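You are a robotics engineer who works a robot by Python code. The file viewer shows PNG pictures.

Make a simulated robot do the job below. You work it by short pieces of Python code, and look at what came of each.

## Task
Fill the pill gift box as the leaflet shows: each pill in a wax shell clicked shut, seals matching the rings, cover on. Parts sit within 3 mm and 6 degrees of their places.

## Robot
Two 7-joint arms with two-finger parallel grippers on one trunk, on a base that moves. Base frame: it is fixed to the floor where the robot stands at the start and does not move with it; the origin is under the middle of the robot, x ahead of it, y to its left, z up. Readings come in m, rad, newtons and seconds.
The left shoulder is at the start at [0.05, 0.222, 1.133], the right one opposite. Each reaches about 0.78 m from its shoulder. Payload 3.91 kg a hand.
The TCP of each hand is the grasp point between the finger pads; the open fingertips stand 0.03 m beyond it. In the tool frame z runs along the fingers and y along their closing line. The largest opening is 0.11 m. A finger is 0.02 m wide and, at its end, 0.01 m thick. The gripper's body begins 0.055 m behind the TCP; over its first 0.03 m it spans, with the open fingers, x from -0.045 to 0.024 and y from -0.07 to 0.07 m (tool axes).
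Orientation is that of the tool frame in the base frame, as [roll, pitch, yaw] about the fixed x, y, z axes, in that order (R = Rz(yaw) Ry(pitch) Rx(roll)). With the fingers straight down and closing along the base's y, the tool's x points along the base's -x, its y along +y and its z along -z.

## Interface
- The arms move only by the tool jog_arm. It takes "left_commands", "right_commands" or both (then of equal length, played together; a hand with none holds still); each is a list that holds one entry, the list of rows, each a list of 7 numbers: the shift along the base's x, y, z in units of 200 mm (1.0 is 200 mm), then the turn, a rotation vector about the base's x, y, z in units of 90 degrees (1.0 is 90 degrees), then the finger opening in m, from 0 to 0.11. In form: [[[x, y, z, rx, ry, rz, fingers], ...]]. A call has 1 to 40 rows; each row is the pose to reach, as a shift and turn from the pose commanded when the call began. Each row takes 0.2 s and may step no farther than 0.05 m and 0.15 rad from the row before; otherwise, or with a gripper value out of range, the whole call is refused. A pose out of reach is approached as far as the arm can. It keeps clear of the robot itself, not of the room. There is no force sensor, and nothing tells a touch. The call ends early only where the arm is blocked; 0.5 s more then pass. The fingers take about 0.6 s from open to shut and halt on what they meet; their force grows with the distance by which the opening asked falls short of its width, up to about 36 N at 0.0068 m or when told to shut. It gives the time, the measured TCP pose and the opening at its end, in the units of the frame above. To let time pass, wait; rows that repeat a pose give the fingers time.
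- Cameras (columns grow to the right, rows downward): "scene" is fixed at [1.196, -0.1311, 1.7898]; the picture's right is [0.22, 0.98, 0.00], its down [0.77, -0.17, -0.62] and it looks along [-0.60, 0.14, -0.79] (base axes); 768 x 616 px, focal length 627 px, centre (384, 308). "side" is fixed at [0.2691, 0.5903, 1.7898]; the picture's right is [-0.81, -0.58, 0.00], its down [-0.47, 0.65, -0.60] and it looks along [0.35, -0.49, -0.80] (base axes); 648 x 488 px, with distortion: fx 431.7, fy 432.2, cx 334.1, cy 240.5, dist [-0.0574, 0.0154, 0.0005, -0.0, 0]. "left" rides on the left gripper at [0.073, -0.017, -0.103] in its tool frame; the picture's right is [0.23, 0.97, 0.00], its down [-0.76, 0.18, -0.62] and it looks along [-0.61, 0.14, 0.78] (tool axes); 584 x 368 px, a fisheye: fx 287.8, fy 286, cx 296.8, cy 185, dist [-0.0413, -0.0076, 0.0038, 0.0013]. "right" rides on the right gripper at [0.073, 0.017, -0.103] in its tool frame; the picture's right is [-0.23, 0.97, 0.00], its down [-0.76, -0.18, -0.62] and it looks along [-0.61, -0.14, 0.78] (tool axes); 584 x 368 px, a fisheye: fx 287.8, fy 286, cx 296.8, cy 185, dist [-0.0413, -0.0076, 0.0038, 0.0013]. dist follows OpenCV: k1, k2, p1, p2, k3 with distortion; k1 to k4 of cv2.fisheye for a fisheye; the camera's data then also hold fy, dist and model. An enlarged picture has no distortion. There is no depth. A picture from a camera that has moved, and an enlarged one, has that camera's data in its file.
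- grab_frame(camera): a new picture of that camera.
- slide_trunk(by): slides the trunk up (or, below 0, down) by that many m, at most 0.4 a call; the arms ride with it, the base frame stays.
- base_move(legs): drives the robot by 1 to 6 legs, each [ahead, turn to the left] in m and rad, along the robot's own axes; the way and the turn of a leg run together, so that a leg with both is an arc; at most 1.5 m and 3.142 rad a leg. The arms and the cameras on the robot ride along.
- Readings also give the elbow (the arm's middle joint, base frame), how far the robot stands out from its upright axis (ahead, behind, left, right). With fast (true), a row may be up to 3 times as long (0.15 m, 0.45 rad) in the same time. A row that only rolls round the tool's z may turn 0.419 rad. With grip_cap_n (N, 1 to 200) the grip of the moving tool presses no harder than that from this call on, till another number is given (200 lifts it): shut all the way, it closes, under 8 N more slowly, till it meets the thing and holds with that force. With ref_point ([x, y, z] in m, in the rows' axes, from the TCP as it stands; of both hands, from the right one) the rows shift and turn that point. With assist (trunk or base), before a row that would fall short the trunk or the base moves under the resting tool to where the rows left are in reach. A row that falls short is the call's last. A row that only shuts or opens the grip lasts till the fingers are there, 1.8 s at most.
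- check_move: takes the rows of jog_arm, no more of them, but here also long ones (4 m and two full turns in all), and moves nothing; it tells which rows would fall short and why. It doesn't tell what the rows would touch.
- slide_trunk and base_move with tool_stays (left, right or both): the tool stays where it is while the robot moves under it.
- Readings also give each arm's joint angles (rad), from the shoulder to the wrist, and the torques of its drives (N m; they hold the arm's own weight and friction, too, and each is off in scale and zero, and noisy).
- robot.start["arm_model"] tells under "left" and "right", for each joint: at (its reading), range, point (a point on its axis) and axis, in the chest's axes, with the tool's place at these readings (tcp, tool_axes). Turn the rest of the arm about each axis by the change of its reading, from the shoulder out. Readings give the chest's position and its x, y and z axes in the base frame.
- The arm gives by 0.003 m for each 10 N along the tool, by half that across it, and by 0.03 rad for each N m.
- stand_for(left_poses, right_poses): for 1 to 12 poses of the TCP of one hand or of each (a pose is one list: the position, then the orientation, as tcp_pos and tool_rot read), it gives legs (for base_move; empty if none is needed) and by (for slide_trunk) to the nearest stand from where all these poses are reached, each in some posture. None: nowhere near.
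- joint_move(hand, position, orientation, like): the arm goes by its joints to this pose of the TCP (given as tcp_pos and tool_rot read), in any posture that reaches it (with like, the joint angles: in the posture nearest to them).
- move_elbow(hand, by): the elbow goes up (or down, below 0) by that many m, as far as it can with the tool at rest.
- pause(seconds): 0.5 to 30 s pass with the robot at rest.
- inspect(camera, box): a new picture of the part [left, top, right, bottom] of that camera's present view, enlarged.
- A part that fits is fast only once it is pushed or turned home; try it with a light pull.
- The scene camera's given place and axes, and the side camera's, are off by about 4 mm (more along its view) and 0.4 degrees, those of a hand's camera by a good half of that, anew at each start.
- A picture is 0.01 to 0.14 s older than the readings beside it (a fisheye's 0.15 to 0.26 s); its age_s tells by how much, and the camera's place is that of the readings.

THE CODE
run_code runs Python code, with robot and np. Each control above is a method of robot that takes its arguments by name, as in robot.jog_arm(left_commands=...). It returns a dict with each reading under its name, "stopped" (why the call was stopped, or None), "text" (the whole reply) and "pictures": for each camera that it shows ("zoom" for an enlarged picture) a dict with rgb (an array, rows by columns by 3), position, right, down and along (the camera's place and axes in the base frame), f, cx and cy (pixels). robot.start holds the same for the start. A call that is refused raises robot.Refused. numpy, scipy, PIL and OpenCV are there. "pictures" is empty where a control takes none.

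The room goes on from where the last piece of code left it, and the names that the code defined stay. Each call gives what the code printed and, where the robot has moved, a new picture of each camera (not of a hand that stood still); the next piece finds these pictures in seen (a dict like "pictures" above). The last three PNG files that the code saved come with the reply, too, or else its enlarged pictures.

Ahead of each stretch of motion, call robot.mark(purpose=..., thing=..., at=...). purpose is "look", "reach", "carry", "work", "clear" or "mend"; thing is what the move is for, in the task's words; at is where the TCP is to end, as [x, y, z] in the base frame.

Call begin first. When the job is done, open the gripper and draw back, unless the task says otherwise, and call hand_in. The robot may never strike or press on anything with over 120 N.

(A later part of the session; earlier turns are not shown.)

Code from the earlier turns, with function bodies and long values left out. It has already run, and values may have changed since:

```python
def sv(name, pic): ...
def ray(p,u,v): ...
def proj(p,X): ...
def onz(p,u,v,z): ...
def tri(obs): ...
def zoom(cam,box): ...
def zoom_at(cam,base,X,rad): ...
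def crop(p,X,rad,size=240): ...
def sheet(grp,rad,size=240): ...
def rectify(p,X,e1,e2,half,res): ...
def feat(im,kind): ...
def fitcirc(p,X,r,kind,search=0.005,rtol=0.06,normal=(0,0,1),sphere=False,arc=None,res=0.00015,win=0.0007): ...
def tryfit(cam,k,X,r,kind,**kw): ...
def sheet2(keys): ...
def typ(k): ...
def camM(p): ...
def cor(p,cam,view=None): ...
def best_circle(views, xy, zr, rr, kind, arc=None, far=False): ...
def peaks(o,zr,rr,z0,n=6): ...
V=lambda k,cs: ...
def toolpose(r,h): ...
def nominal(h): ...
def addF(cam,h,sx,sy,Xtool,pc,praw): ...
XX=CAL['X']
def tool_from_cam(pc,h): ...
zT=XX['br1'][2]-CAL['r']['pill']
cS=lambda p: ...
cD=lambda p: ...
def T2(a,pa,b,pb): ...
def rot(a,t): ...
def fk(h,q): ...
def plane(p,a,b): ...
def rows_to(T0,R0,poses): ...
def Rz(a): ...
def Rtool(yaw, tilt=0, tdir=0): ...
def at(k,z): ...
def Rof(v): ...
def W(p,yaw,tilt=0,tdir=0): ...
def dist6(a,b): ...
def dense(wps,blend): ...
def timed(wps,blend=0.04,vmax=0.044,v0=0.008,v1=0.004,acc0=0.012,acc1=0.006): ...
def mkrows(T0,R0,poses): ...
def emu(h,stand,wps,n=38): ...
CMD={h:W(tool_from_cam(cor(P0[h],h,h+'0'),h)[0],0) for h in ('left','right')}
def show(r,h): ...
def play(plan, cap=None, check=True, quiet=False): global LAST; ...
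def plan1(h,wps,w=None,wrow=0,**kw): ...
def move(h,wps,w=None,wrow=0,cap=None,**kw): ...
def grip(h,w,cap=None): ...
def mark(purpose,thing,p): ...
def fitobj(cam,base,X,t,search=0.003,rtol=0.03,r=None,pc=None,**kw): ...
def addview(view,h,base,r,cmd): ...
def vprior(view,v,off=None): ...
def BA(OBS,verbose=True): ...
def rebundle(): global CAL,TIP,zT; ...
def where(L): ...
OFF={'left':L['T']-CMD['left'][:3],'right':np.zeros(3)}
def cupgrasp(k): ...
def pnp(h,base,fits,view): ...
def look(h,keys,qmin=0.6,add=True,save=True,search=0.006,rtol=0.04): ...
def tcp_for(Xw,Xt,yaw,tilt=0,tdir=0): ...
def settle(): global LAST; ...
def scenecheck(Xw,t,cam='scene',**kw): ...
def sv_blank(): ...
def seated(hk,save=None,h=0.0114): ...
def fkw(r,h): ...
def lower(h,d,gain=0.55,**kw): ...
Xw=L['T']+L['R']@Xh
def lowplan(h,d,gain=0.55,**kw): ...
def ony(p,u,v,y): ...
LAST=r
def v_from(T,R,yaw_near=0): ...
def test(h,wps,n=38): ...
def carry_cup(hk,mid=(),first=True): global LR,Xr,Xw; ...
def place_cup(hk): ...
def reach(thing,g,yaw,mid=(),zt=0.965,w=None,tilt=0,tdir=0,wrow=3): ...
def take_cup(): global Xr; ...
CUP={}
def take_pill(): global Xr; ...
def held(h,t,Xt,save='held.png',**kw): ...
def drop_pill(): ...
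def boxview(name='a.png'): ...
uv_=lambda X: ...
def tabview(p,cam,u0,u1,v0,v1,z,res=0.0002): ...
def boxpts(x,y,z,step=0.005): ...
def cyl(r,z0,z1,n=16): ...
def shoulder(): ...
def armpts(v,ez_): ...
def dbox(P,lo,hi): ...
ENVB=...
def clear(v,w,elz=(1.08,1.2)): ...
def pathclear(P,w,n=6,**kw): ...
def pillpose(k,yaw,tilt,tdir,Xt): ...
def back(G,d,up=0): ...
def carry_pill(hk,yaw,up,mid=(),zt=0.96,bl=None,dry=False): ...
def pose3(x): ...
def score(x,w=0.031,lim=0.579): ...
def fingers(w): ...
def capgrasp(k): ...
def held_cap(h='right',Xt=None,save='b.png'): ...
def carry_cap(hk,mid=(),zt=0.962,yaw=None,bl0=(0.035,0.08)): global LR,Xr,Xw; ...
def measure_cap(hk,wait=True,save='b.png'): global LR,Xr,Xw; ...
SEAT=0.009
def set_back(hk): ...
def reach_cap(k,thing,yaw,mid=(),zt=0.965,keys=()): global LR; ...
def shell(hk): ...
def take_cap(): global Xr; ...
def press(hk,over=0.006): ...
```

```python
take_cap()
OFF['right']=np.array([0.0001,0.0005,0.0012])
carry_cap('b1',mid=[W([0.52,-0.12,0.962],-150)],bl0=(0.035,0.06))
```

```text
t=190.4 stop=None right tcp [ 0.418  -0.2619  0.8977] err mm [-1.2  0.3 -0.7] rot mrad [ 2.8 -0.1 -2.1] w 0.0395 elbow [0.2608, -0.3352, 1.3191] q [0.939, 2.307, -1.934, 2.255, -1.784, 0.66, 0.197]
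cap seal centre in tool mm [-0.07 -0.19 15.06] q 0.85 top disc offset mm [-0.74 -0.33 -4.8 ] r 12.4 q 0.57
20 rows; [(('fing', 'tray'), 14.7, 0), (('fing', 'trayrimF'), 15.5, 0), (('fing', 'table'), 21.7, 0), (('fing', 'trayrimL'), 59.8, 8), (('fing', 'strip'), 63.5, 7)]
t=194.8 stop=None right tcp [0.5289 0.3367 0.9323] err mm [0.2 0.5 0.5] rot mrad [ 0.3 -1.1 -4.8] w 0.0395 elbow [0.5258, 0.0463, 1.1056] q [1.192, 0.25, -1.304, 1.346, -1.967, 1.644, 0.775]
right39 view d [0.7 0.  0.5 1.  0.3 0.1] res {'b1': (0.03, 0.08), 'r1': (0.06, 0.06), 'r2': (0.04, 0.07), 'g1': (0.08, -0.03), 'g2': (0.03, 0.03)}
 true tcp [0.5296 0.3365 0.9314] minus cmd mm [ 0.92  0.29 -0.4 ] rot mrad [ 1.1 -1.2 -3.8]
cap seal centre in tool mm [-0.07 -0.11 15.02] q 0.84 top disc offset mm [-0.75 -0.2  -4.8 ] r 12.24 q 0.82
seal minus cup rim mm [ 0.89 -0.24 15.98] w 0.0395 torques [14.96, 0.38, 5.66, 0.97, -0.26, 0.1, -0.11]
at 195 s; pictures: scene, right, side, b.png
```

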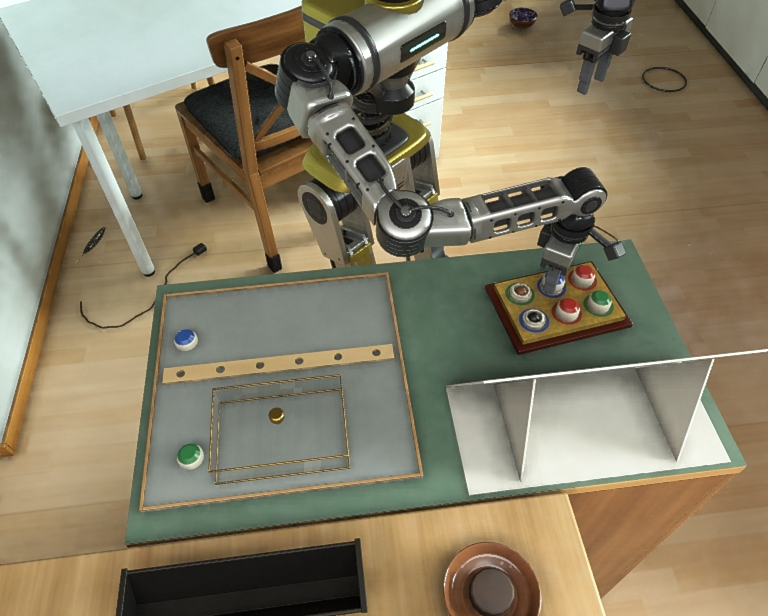

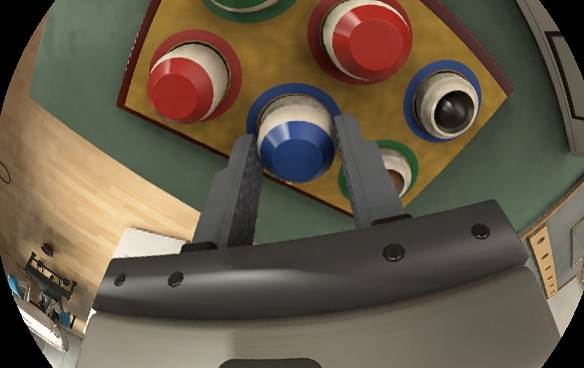

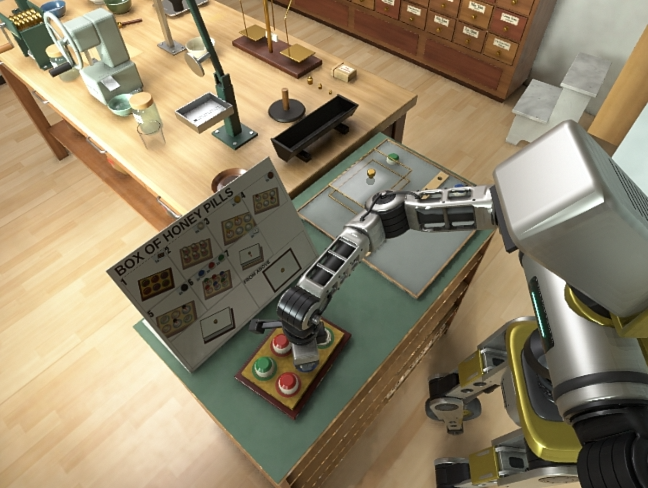

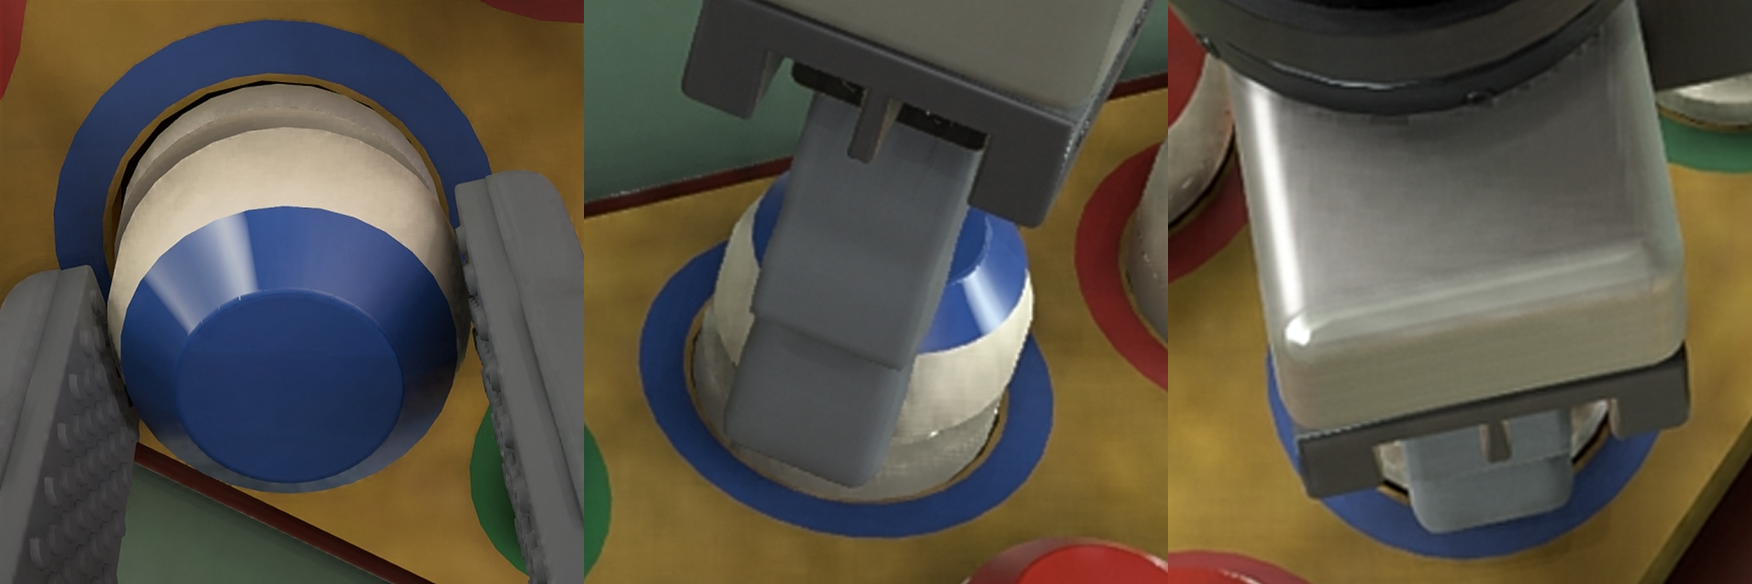

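```python
press('b1')
```

```text
t=197.0 stop=None right tcp [0.5275 0.3374 0.924 ] err mm [-0.7  1.   5.2] rot mrad [ 2.6 -3.1 -2.8] w 0.0395 elbow [0.5199, 0.0477, 1.1053] q [1.18, 0.244, -1.311, 1.335, -1.977, 1.627, 0.773]
torques [9.61, -0.3, 2.84, -0.61, -0.41, -0.45, -0.15]
right40 view d [0.4 1.1 0.4 0.5 0.6 0.8] res {'b1': (0.05, 0.03), 'r1': (0.05, 0.06), 'r2': (0.05, 0.08), 'g1': (0.03, -0.05), 'g2': (0.05, 0.02)}
 true tcp [0.5279 0.3373 0.9286] minus cmd mm [-0.38  0.87  0.24] rot mrad [ 0.4 -1.  -3.3]
cap seal centre in tool mm [-0.08 -0.16 15.16] q 0.82 top disc offset mm [-0.72 -0.22 -4.8 ] r 12.23 q 0.85
seal minus cup rim mm [-0.94  0.54 12.99] w 0.0395 torques [14.75, 0.21, 5.39, 0.96, -0.31, 0.06, -0.11]
at 198 s; pictures: scene, right, side, b.png
```

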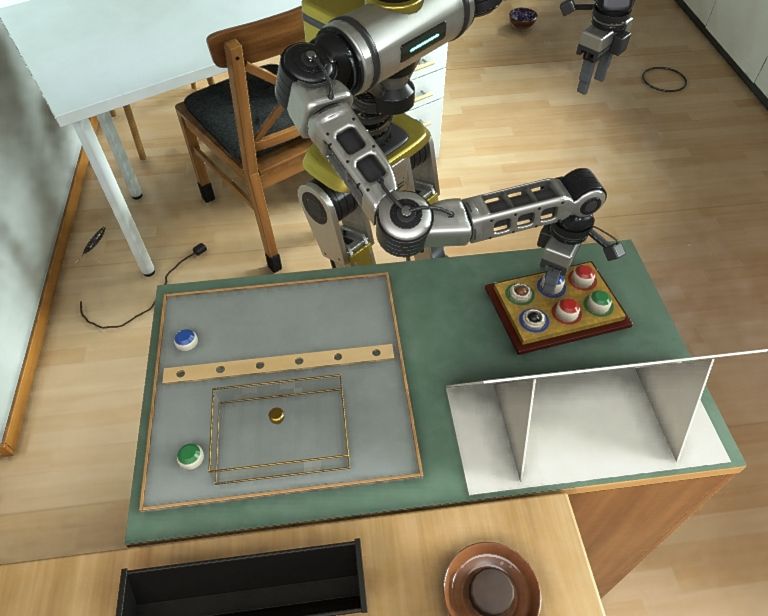

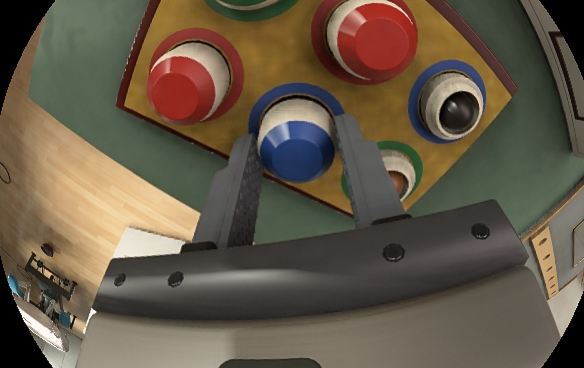

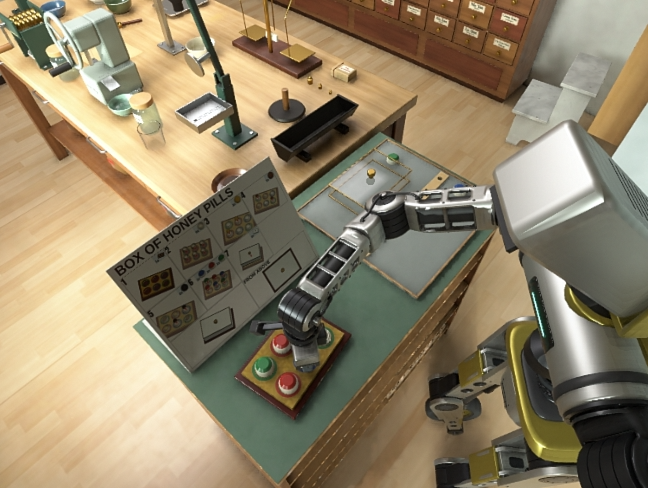

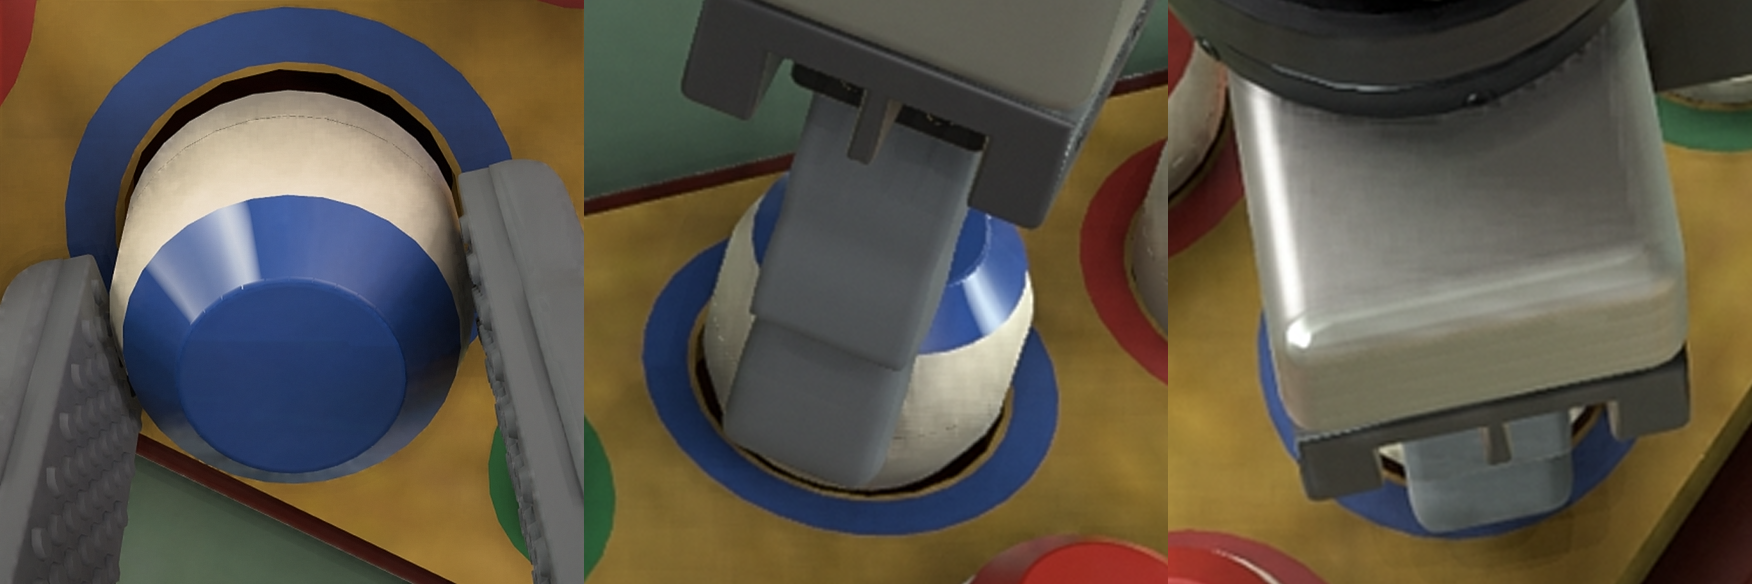

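```python
set_back('b1')
OFF['right']=np.array([-0.0003,0.0008,-0.0003])
reach_cap('B1','blue wax shell cap',-132,mid=[W([0.535,-0.14,0.965],-132)])
shell('b1'); boxview()
```

```text
t=199.7 stop=None right tcp [0.5277 0.3373 0.9247] err mm [-0.8  0.9  0.8] rot mrad [ 0.4 -2.5 -3.8] w 0.0535 elbow [0.5206, 0.0484, 1.1033] q [1.182, 0.246, -1.311, 1.339, -1.976, 1.63, 0.777]
22 rows; [(('fing', 'tray'), 1.6, 21), (('fing', 'table'), 8.6, 21), (('fing', 'trayrimR'), 12.9, 21), (('fing', 'strip'), 19.1, 21), (('fing', 'trayrimL'), 62.9, 8), (('fing', 'trayrimF'), 71.5, 21)]
t=204.4 stop=None right tcp [ 0.4881 -0.3408  0.8989] err mm [ 1.4  0.7 -0.4] rot mrad [ 0.4 -2.5 -3.8] w 0.0535 elbow [0.2819, -0.3422, 1.2934] q [0.99, 2.204, -1.854, 1.855, -1.384, 0.763, -0.737]
right41 view d [ 0.3 -0.3  0.1  0.2  0.5  0.3] res {'B1': (0.0, -0.0)}
 true tcp [ 0.4876 -0.3409  0.8997] minus cmd mm [0.9  0.59 0.38] rot mrad [ 0.7 -1.8 -3.3]
cap in tool mm [-0.6811 -1.0404 17.0472] tips above its base 2.882644512736232
b1 seal minus ring mm [ 0.03 -0.09 20.94] miss 0.07
at 205 s; pictures: scene, right, side, a.png
```

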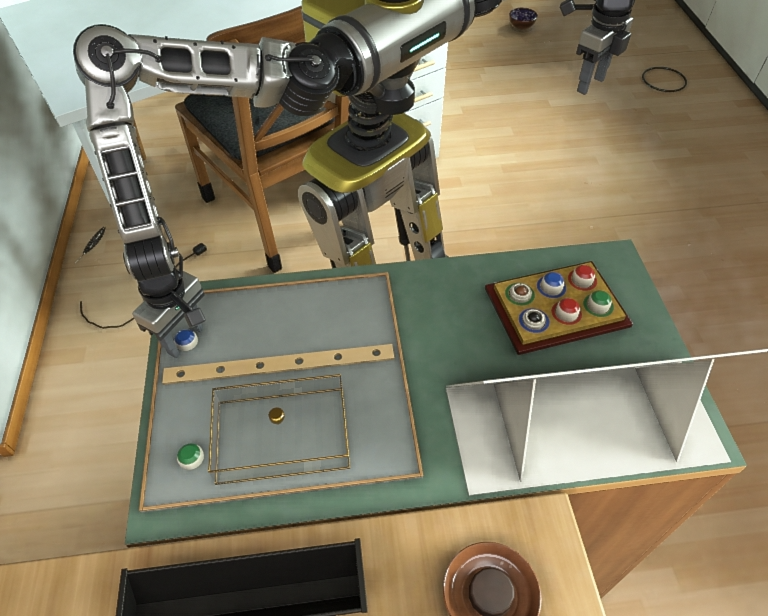

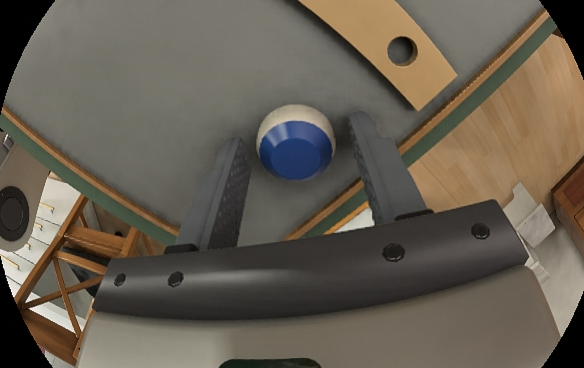

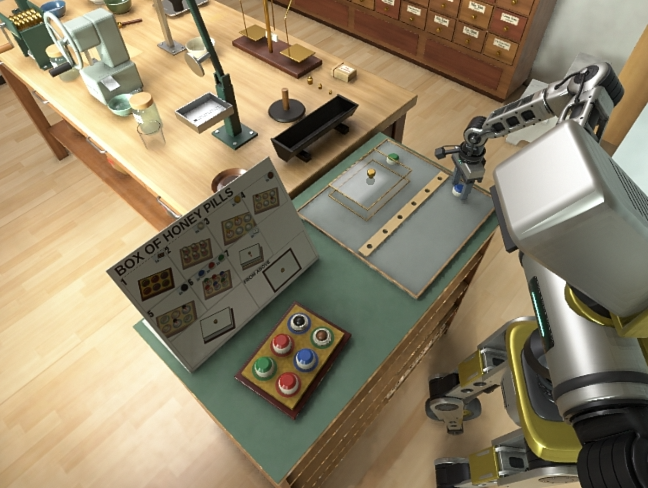

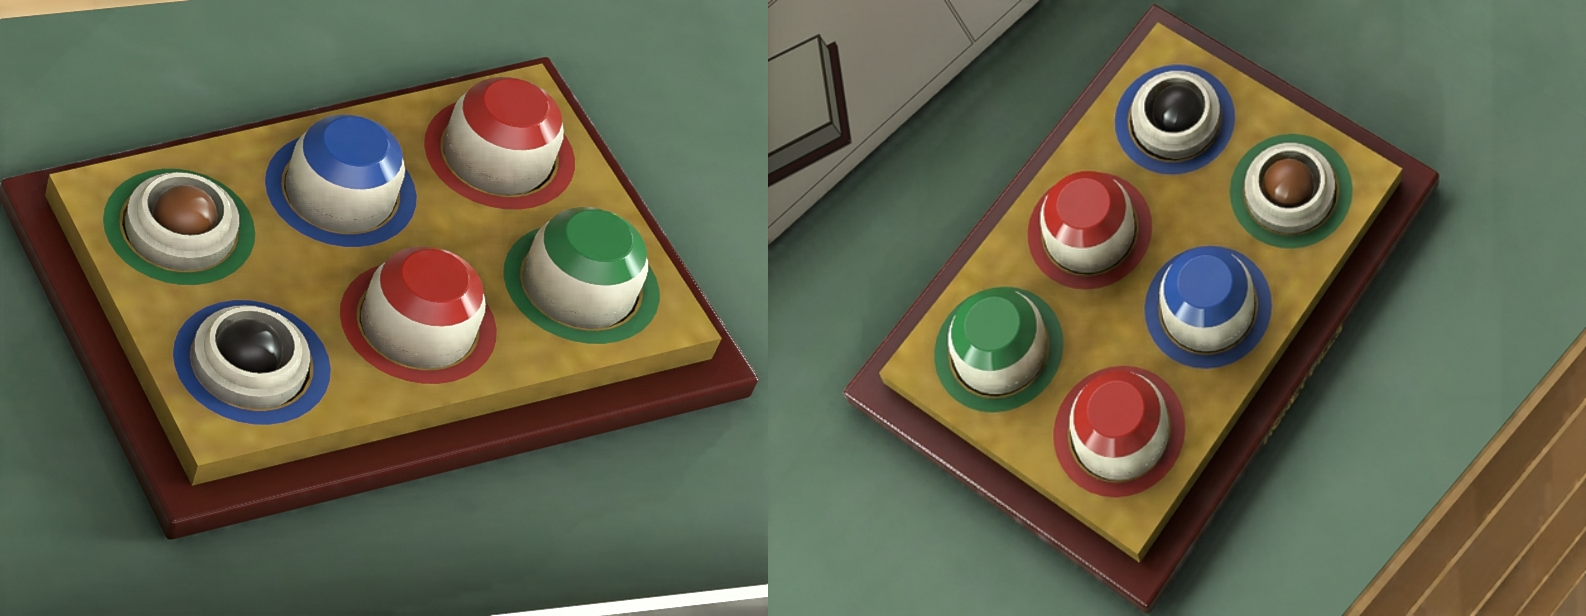

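```python
take_cap()
OFF['right']=np.array([0.0003,0.0004,0.0006])
carry_cap('b2',mid=[W([0.55,-0.14,0.962],-132)],bl0=(0.035,0.06))
```

```text
t=206.4 stop=None right tcp [ 0.4878 -0.341   0.8994] err mm [1.1 0.5 0.1] rot mrad [ 0.4 -2.5 -3.8] w 0.0383 elbow [0.2819, -0.3422, 1.2934] q [0.99, 2.206, -1.854, 1.855, -1.384, 0.763, -0.737]
cap seal centre in tool mm [-1.   -0.1  17.08] q 0.96 top disc offset mm [-0.8  -0.11 -4.8 ] r 12.09 q 0.54
20 rows; [(('fing', 'tray'), 15.5, 0), (('fing', 'trayrimR'), 21.3, 0), (('fing', 'table'), 22.5, 0), (('fing', 'strip'), 27.6, 0), (('fing', 'trayrimL'), 59.8, 10)]
t=210.9 stop=None right tcp [0.5943 0.2764 0.9349] err mm [-1.4  0.6  0.5] rot mrad [ 0.4 -2.5 -3.8] w 0.0383 elbow [0.5366, -0.0057, 1.1095] q [1.171, 0.442, -1.234, 1.382, -1.955, 1.649, 0.609]
right42 view d [ 0.2  0.6 -0.3  0.8  0.   1.2] res {'b2': (0.04, 0.07), 'g1': (0.01, -0.01), 'r2': (0.02, 0.06), 'b1': (0.07, 0.04), 'g2': (0.07, -0.09)}
 true tcp [0.5939 0.2761 0.935 ] minus cmd mm [-1.8   0.38  0.6 ] rot mrad [ 0.5 -1.  -2.9]
cap seal centre in tool mm [-1.03 -0.16 17.32] q 0.82 top disc offset mm [-0.72 -0.2  -4.8 ] r 12.19 q 0.8
seal minus cup rim mm [-2.15  0.   17.3 ] w 0.0383 torques [14.81, 1.23, 5.67, 0.96, -0.29, 0.09, -0.11]
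at 211 s; pictures: scene, right, side, b.png
```

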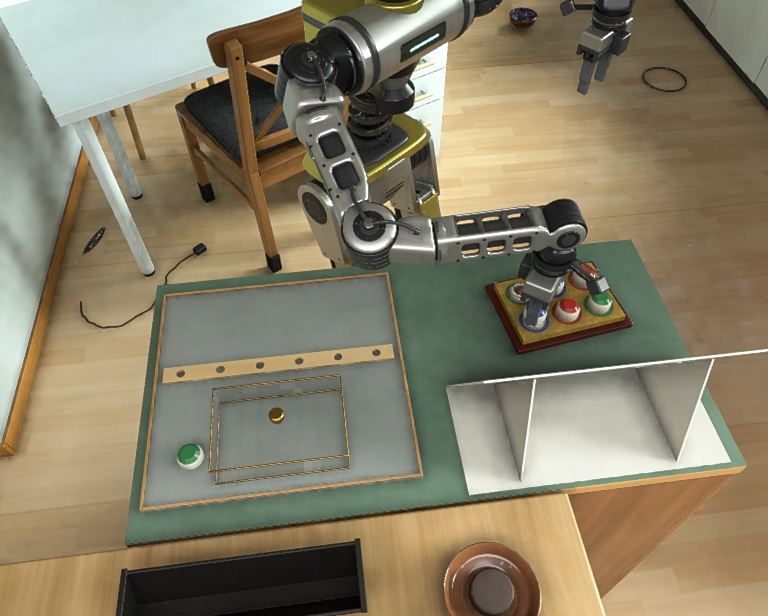

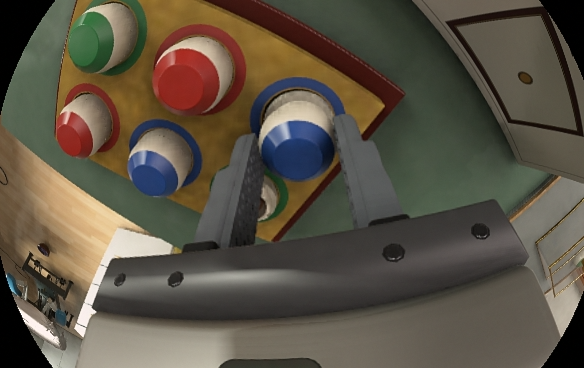

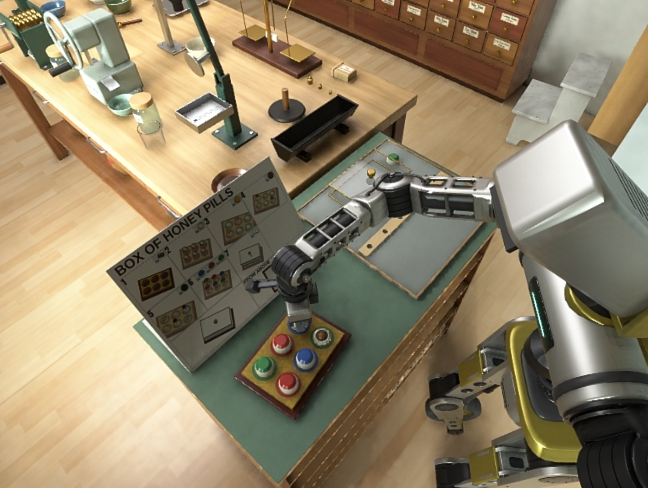

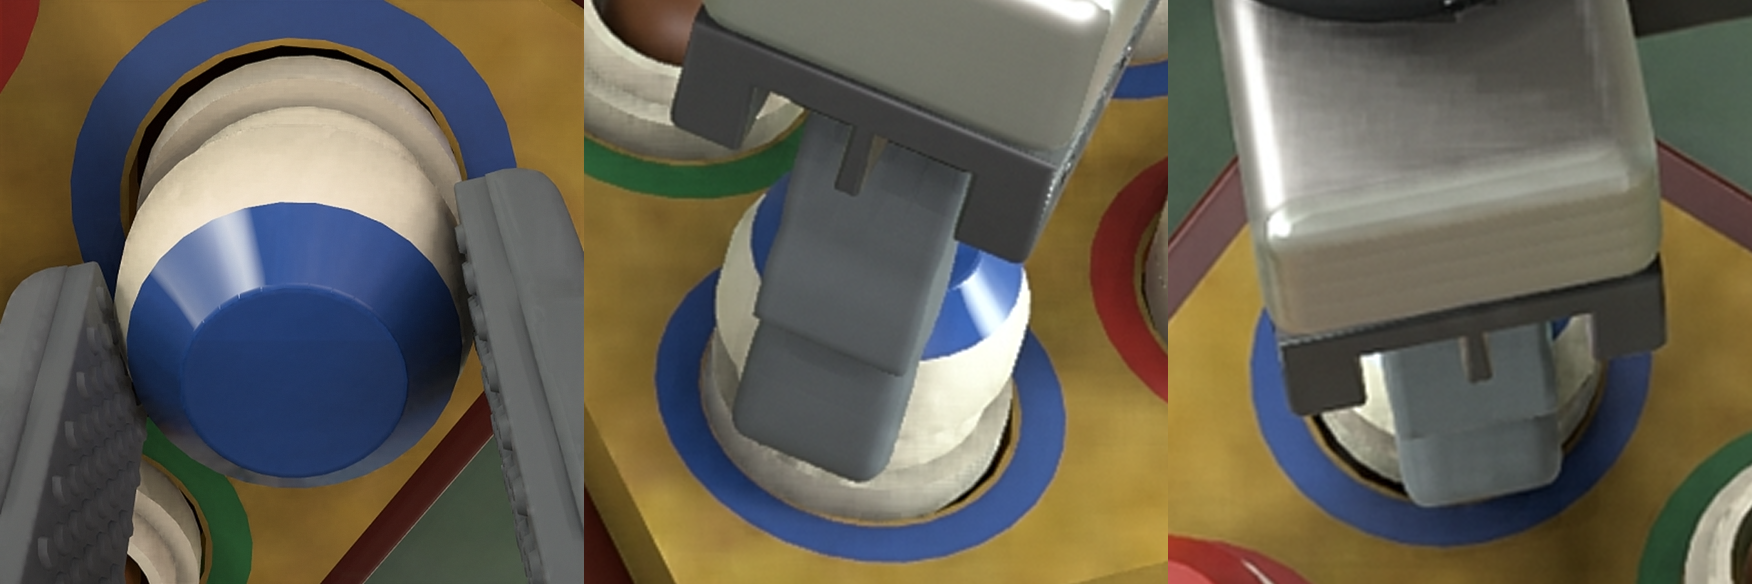

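```python
def press(hk,over=0.006,slack=0.0009):
    tgt=CUP[hk]*0.6+0.4*np.r_[XX[hk][:2],CUP[hk][2]]+[0,0,SEAT]; d=tgt-Xw; c0=CMD['right'].copy()
    g=np.sign(d[:2])*np.maximum(np.abs(d[:2])*0.45,np.abs(d[:2])-slack)
    mark('work','wax shell cap',c0[:3]+d)
    zs=np.r_[-0.001,np.linspace(-0.001,d[2]-over,8)[1:]]
    P=np.array([c0+np.r_[g*min(1,(i+1)/1.3),z,0,0,0] for i,z in enumerate(zs)])
    play({'right':(P,np.zeros(len(P)))},check=False); print('torques',LAST['right_joint torques'])
    c1=CMD['right'].copy(); mark('work','wax shell cap',c0[:3]+d+[0,0,0.0035])
    P=np.array([c1+[0,0,(over+0.0035)*s,0,0,0] for s in (0.35,0.7,1.0)])
    play({'right':(P,np.zeros(3))},check=False,quiet=True)
    measure_cap(hk)
press('b2')
```

```text
t=213.1 stop=None right tcp [0.5955 0.2764 0.9262] err mm [-1.5  0.4  6.1] rot mrad [ 0.4 -2.5 -3.8] w 0.0383 elbow [0.5368, -0.0056, 1.1046] q [1.161, 0.435, -1.241, 1.36, -1.965, 1.628, 0.595]
torques [10.43, 0.45, 3.42, -0.5, -0.46, -0.41, -0.14]
right43 view d [ 0.5  0.  -0.5  1.   1.  -0.6] res {'b2': (0.05, 0.1), 'g1': (0.09, -0.03), 'r2': (0.04, 0.06), 'b1': (0.08, 0.03), 'g2': (0.04, -0.11)}
 true tcp [0.5967 0.2768 0.9305] minus cmd mm [-0.29  0.79  0.91] rot mrad [ 0.5 -1.  -3.9]
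cap seal centre in tool mm [-0.98 -0.17 17.28] q 0.81 top disc offset mm [-0.74 -0.2  -4.8 ] r 12.21 q 0.78
seal minus cup rim mm [ 0.63  0.68 12.86] w 0.0383 torques [14.8, 0.89, 5.23, 0.97, -0.29, 0.09, -0.11]
at 215 s; pictures: scene, right, side, b.png
```

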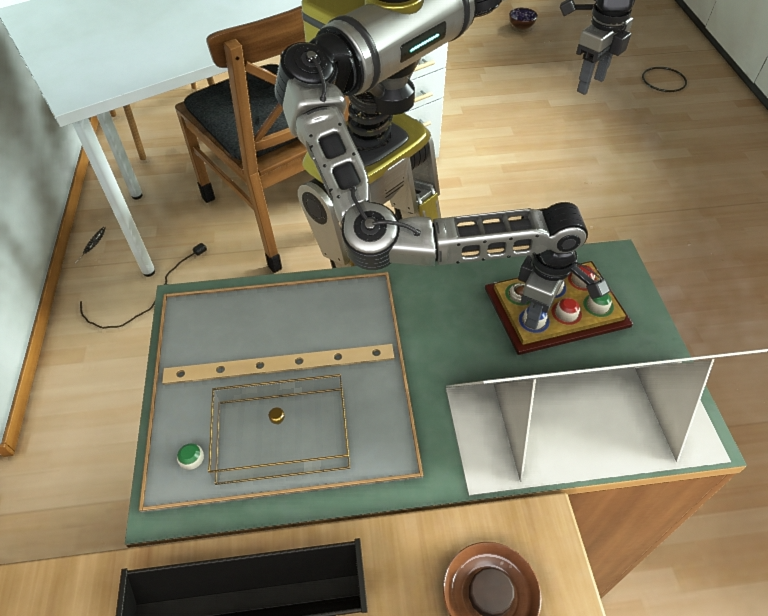

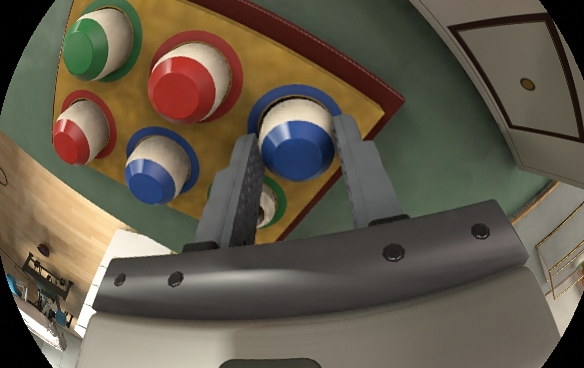

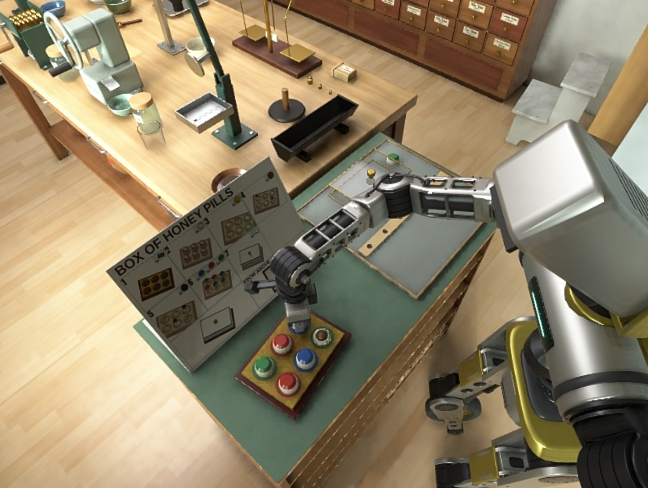

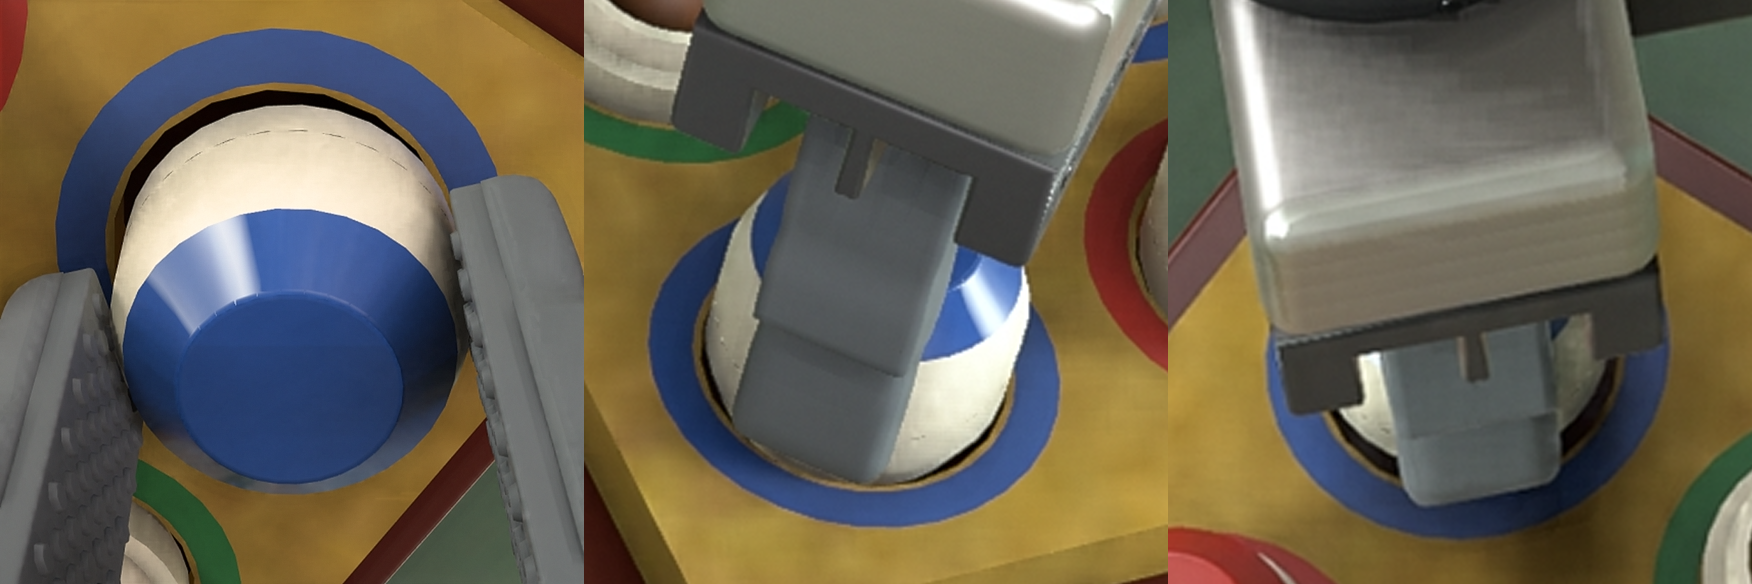

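```python
set_back('b2')
OFF['right']=np.array([0.0003,0.0006,0.0002])
reach_cap('G2','green wax shell cap',-97,mid=[W([0.62,-0.24,0.972],-105)],zt=0.97)
shell('b2'); boxview()
```

```text
t=215.8 stop=None right tcp [0.5967 0.2766 0.9259] err mm [0.  0.4 0.6] rot mrad [ 0.4 -2.5 -3.8] w 0.0535 elbow [0.5371, -0.0087, 1.1072] q [1.161, 0.436, -1.243, 1.358, -1.963, 1.627, 0.593]
21 rows; [(('fing', 'tray'), 1.1, 20), (('fing', 'table'), 8.1, 20), (('fing', 'cover'), 21.8, 15), (('fing', 'knob'), 28.9, 12), (('fing', 'trayrim'), 35.1, 20), (('body', 'cover'), 38.5, 20)]
t=220.4 stop=None right tcp [ 0.7158 -0.342   0.8995] err mm [ 0.9 -0.2  0.7] rot mrad [ 1.5 -3.8 -1.6] w 0.0535 elbow [0.452, -0.2868, 1.1882] q [0.771, 1.508, -1.232, 0.855, -1.29, 1.196, -1.583]
right44 view d [ 0.4 -0.   0.2  0.5  0.7 -0. ] res {'G2': (0.01, 0.03)}
 true tcp [ 0.7157 -0.3417  0.8994] minus cmd mm [0.71 0.07 0.62] rot mrad [ 1.1 -2.8 -1.8]
cap in tool mm [ 0.4563 -0.5132 16.7844] tips above its base 2.618401861808506
b2 seal minus ring mm [ 0.61 -0.54 21.11] miss 0.05
at 221 s; pictures: scene, right, side, a.png
```

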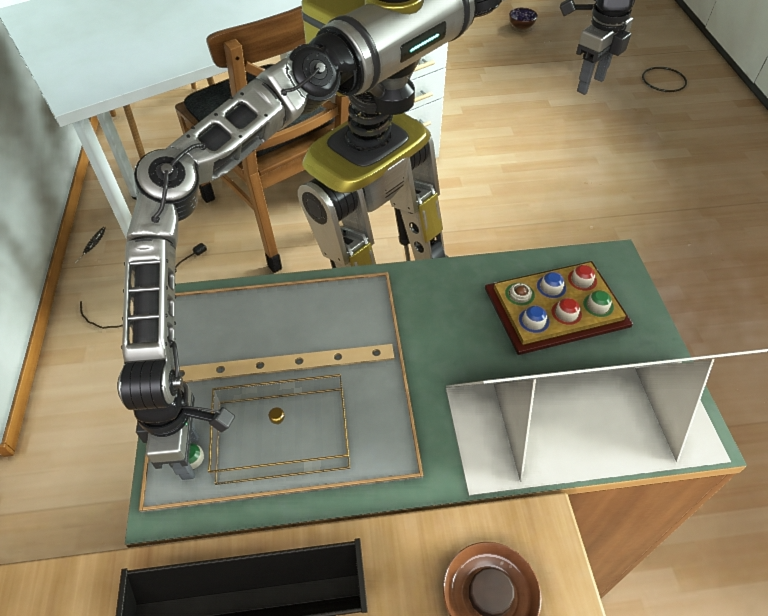

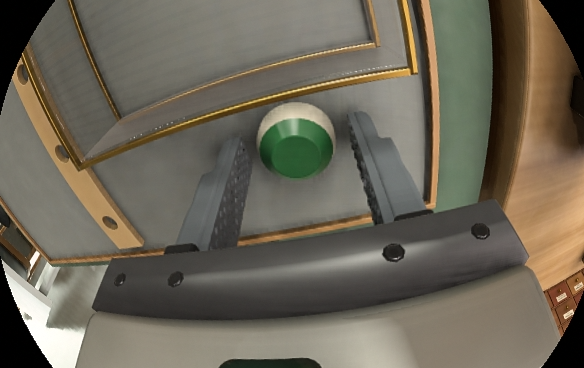

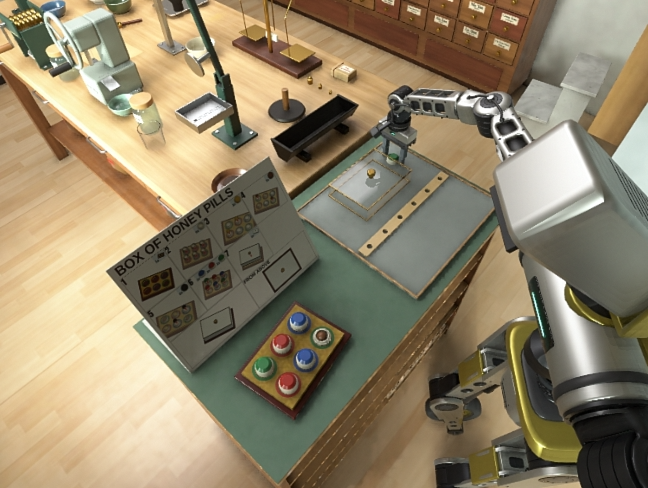

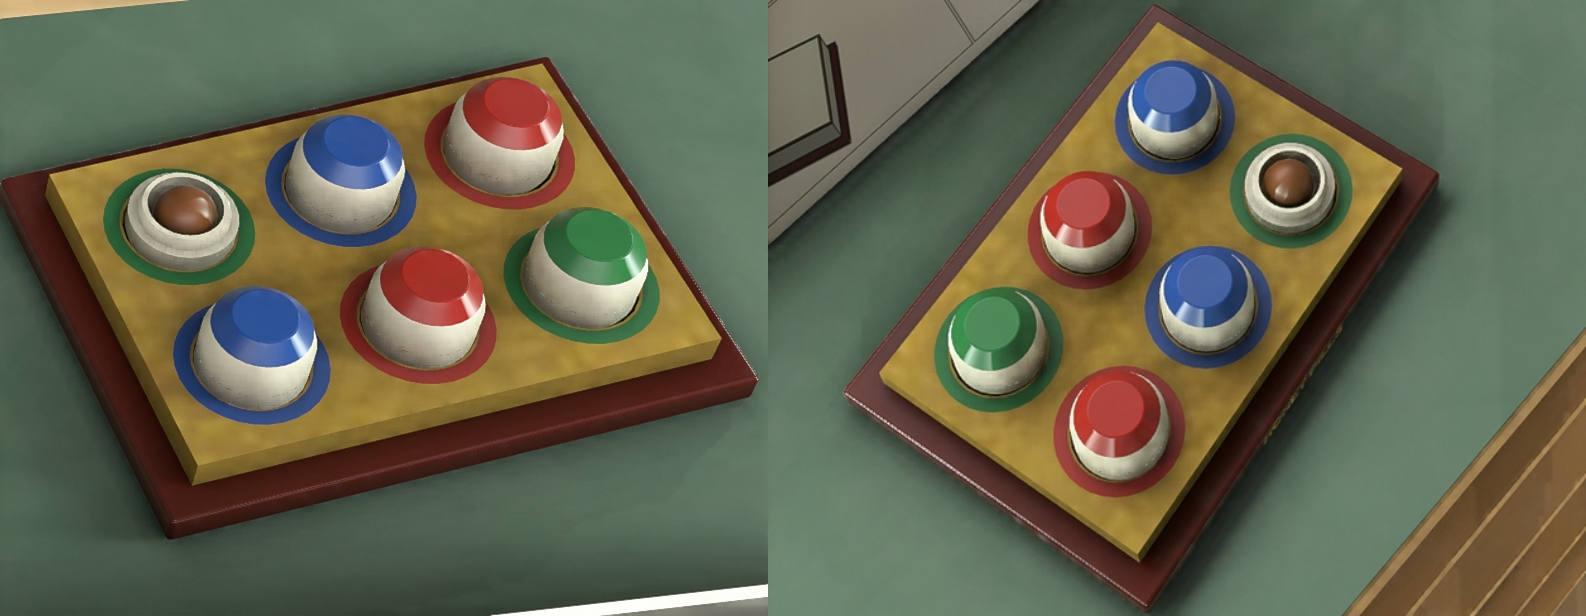

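```python
take_cap()
OFF['right']=np.array([-0.0003,0.0004,0.0005])
carry_cap('g1',mid=[W([0.60,-0.24,0.974],-105)],zt=0.972,bl0=(0.025,0.05))
```

```text
t=222.3 stop=None right tcp [ 0.7158 -0.3418  0.8998] err mm [ 0.9 -0.   1. ] rot mrad [ 1.5 -3.8 -1.6] w 0.0381 elbow [0.4512, -0.2861, 1.1893] q [0.771, 1.508, -1.232, 0.857, -1.29, 1.196, -1.581]
cap seal centre in tool mm [ 0.09 -0.06 16.87] q 0.88 top disc offset mm [-1.09 -0.21 -4.8 ] r 11.88 q 0.61
22 rows; [(('fing', 'tray'), 14.4, 0), (('fing', 'table'), 21.5, 0), (('fing', 'cover'), 27.5, 3), (('fing', 'trayrim'), 43.7, 0), (('body', 'cover'), 51.3, 0)]
t=227.4 stop=None right tcp [0.5326 0.2752 0.9364] err mm [0.7 1.9 2.2] rot mrad [-4.   1.5 -2.8] w 0.0381 elbow [0.5332, -0.0118, 1.0942] q [1.114, 0.449, -1.236, 1.604, -1.977, 1.702, 0.803]
right45 view d [ 1.1  0.4 -0.7  0.2  0.2  0.2] res {'g1': (0.06, -0.02), 'b2': (0.07, 0.05), 'b1': (0.03, 0.03), 'r2': (0.04, 0.12), 'r1': (0.11, -0.01)}
 true tcp [0.533  0.2742 0.9357] minus cmd mm [1.04 0.89 1.52] rot mrad [ 1.2 -1.   0.6]
cap seal centre in tool mm [ 0.09 -0.08 16.92] q 0.88 top disc offset mm [-0.78 -0.16 -4.8 ] r 12.15 q 0.65
seal minus cup rim mm [ 1.34  0.52 18.51] w 0.0381 torques [13.18, 1.2, 5.48, 1.2, -0.31, 0.05, -0.11]
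at 228 s; pictures: scene, right, side, b.png
```

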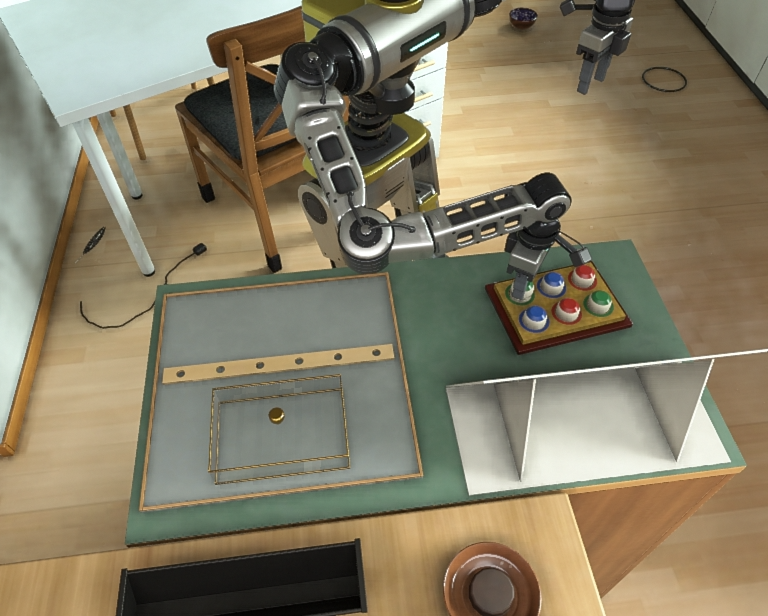

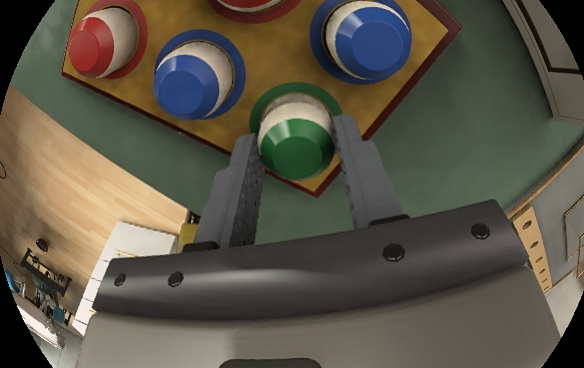

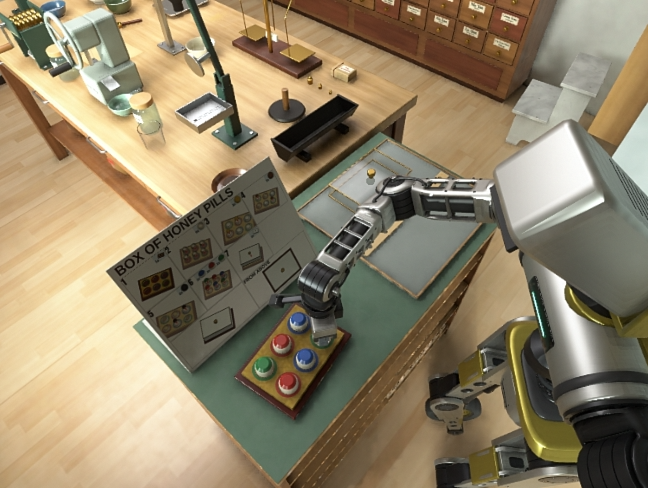

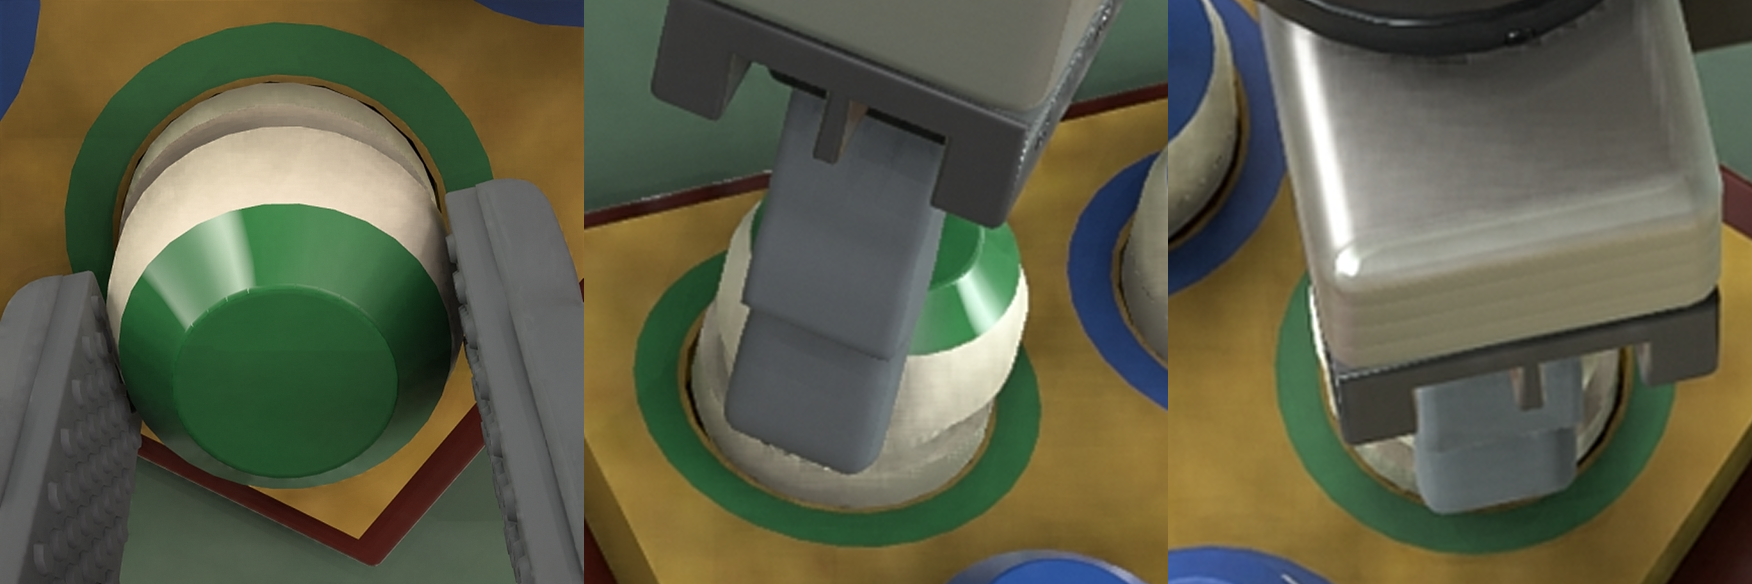

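```python
press('g1')
```

```text
t=229.6 stop=None right tcp [0.5314 0.2738 0.9263] err mm [0.1 0.8 7.6] rot mrad [ 4.  -1.5  2.2] w 0.0381 elbow [0.5328, -0.0148, 1.0937] q [1.098, 0.45, -1.244, 1.597, -1.991, 1.677, 0.792]
torques [8.4, 0.94, 2.43, -1.25, -0.76, -0.29, -0.16]
right46 view d [ 0.3  0.1 -0.5  0.6 -0.7 -0. ] res {'g1': (0.04, -0.03), 'b2': (0.05, 0.07), 'b1': (0.06, 0.03), 'r2': (0.05, 0.11), 'r1': (0.1, 0.02)}
 true tcp [0.5321 0.2739 0.9294] minus cmd mm [0.77 0.94 1.23] rot mrad [ 0.6 -1.   0.6]
cap seal centre in tool mm [ 0.33 -0.06 16.69] q 0.87 top disc offset mm [-0.73 -0.2  -4.8 ] r 12.28 q 0.79
seal minus cup rim mm [ 0.61  0.43 12.44] w 0.0381 torques [13.55, 0.55, 5.55, 1.11, -0.29, 0.07, -0.09]
at 231 s; pictures: scene, right, side, b.png
```

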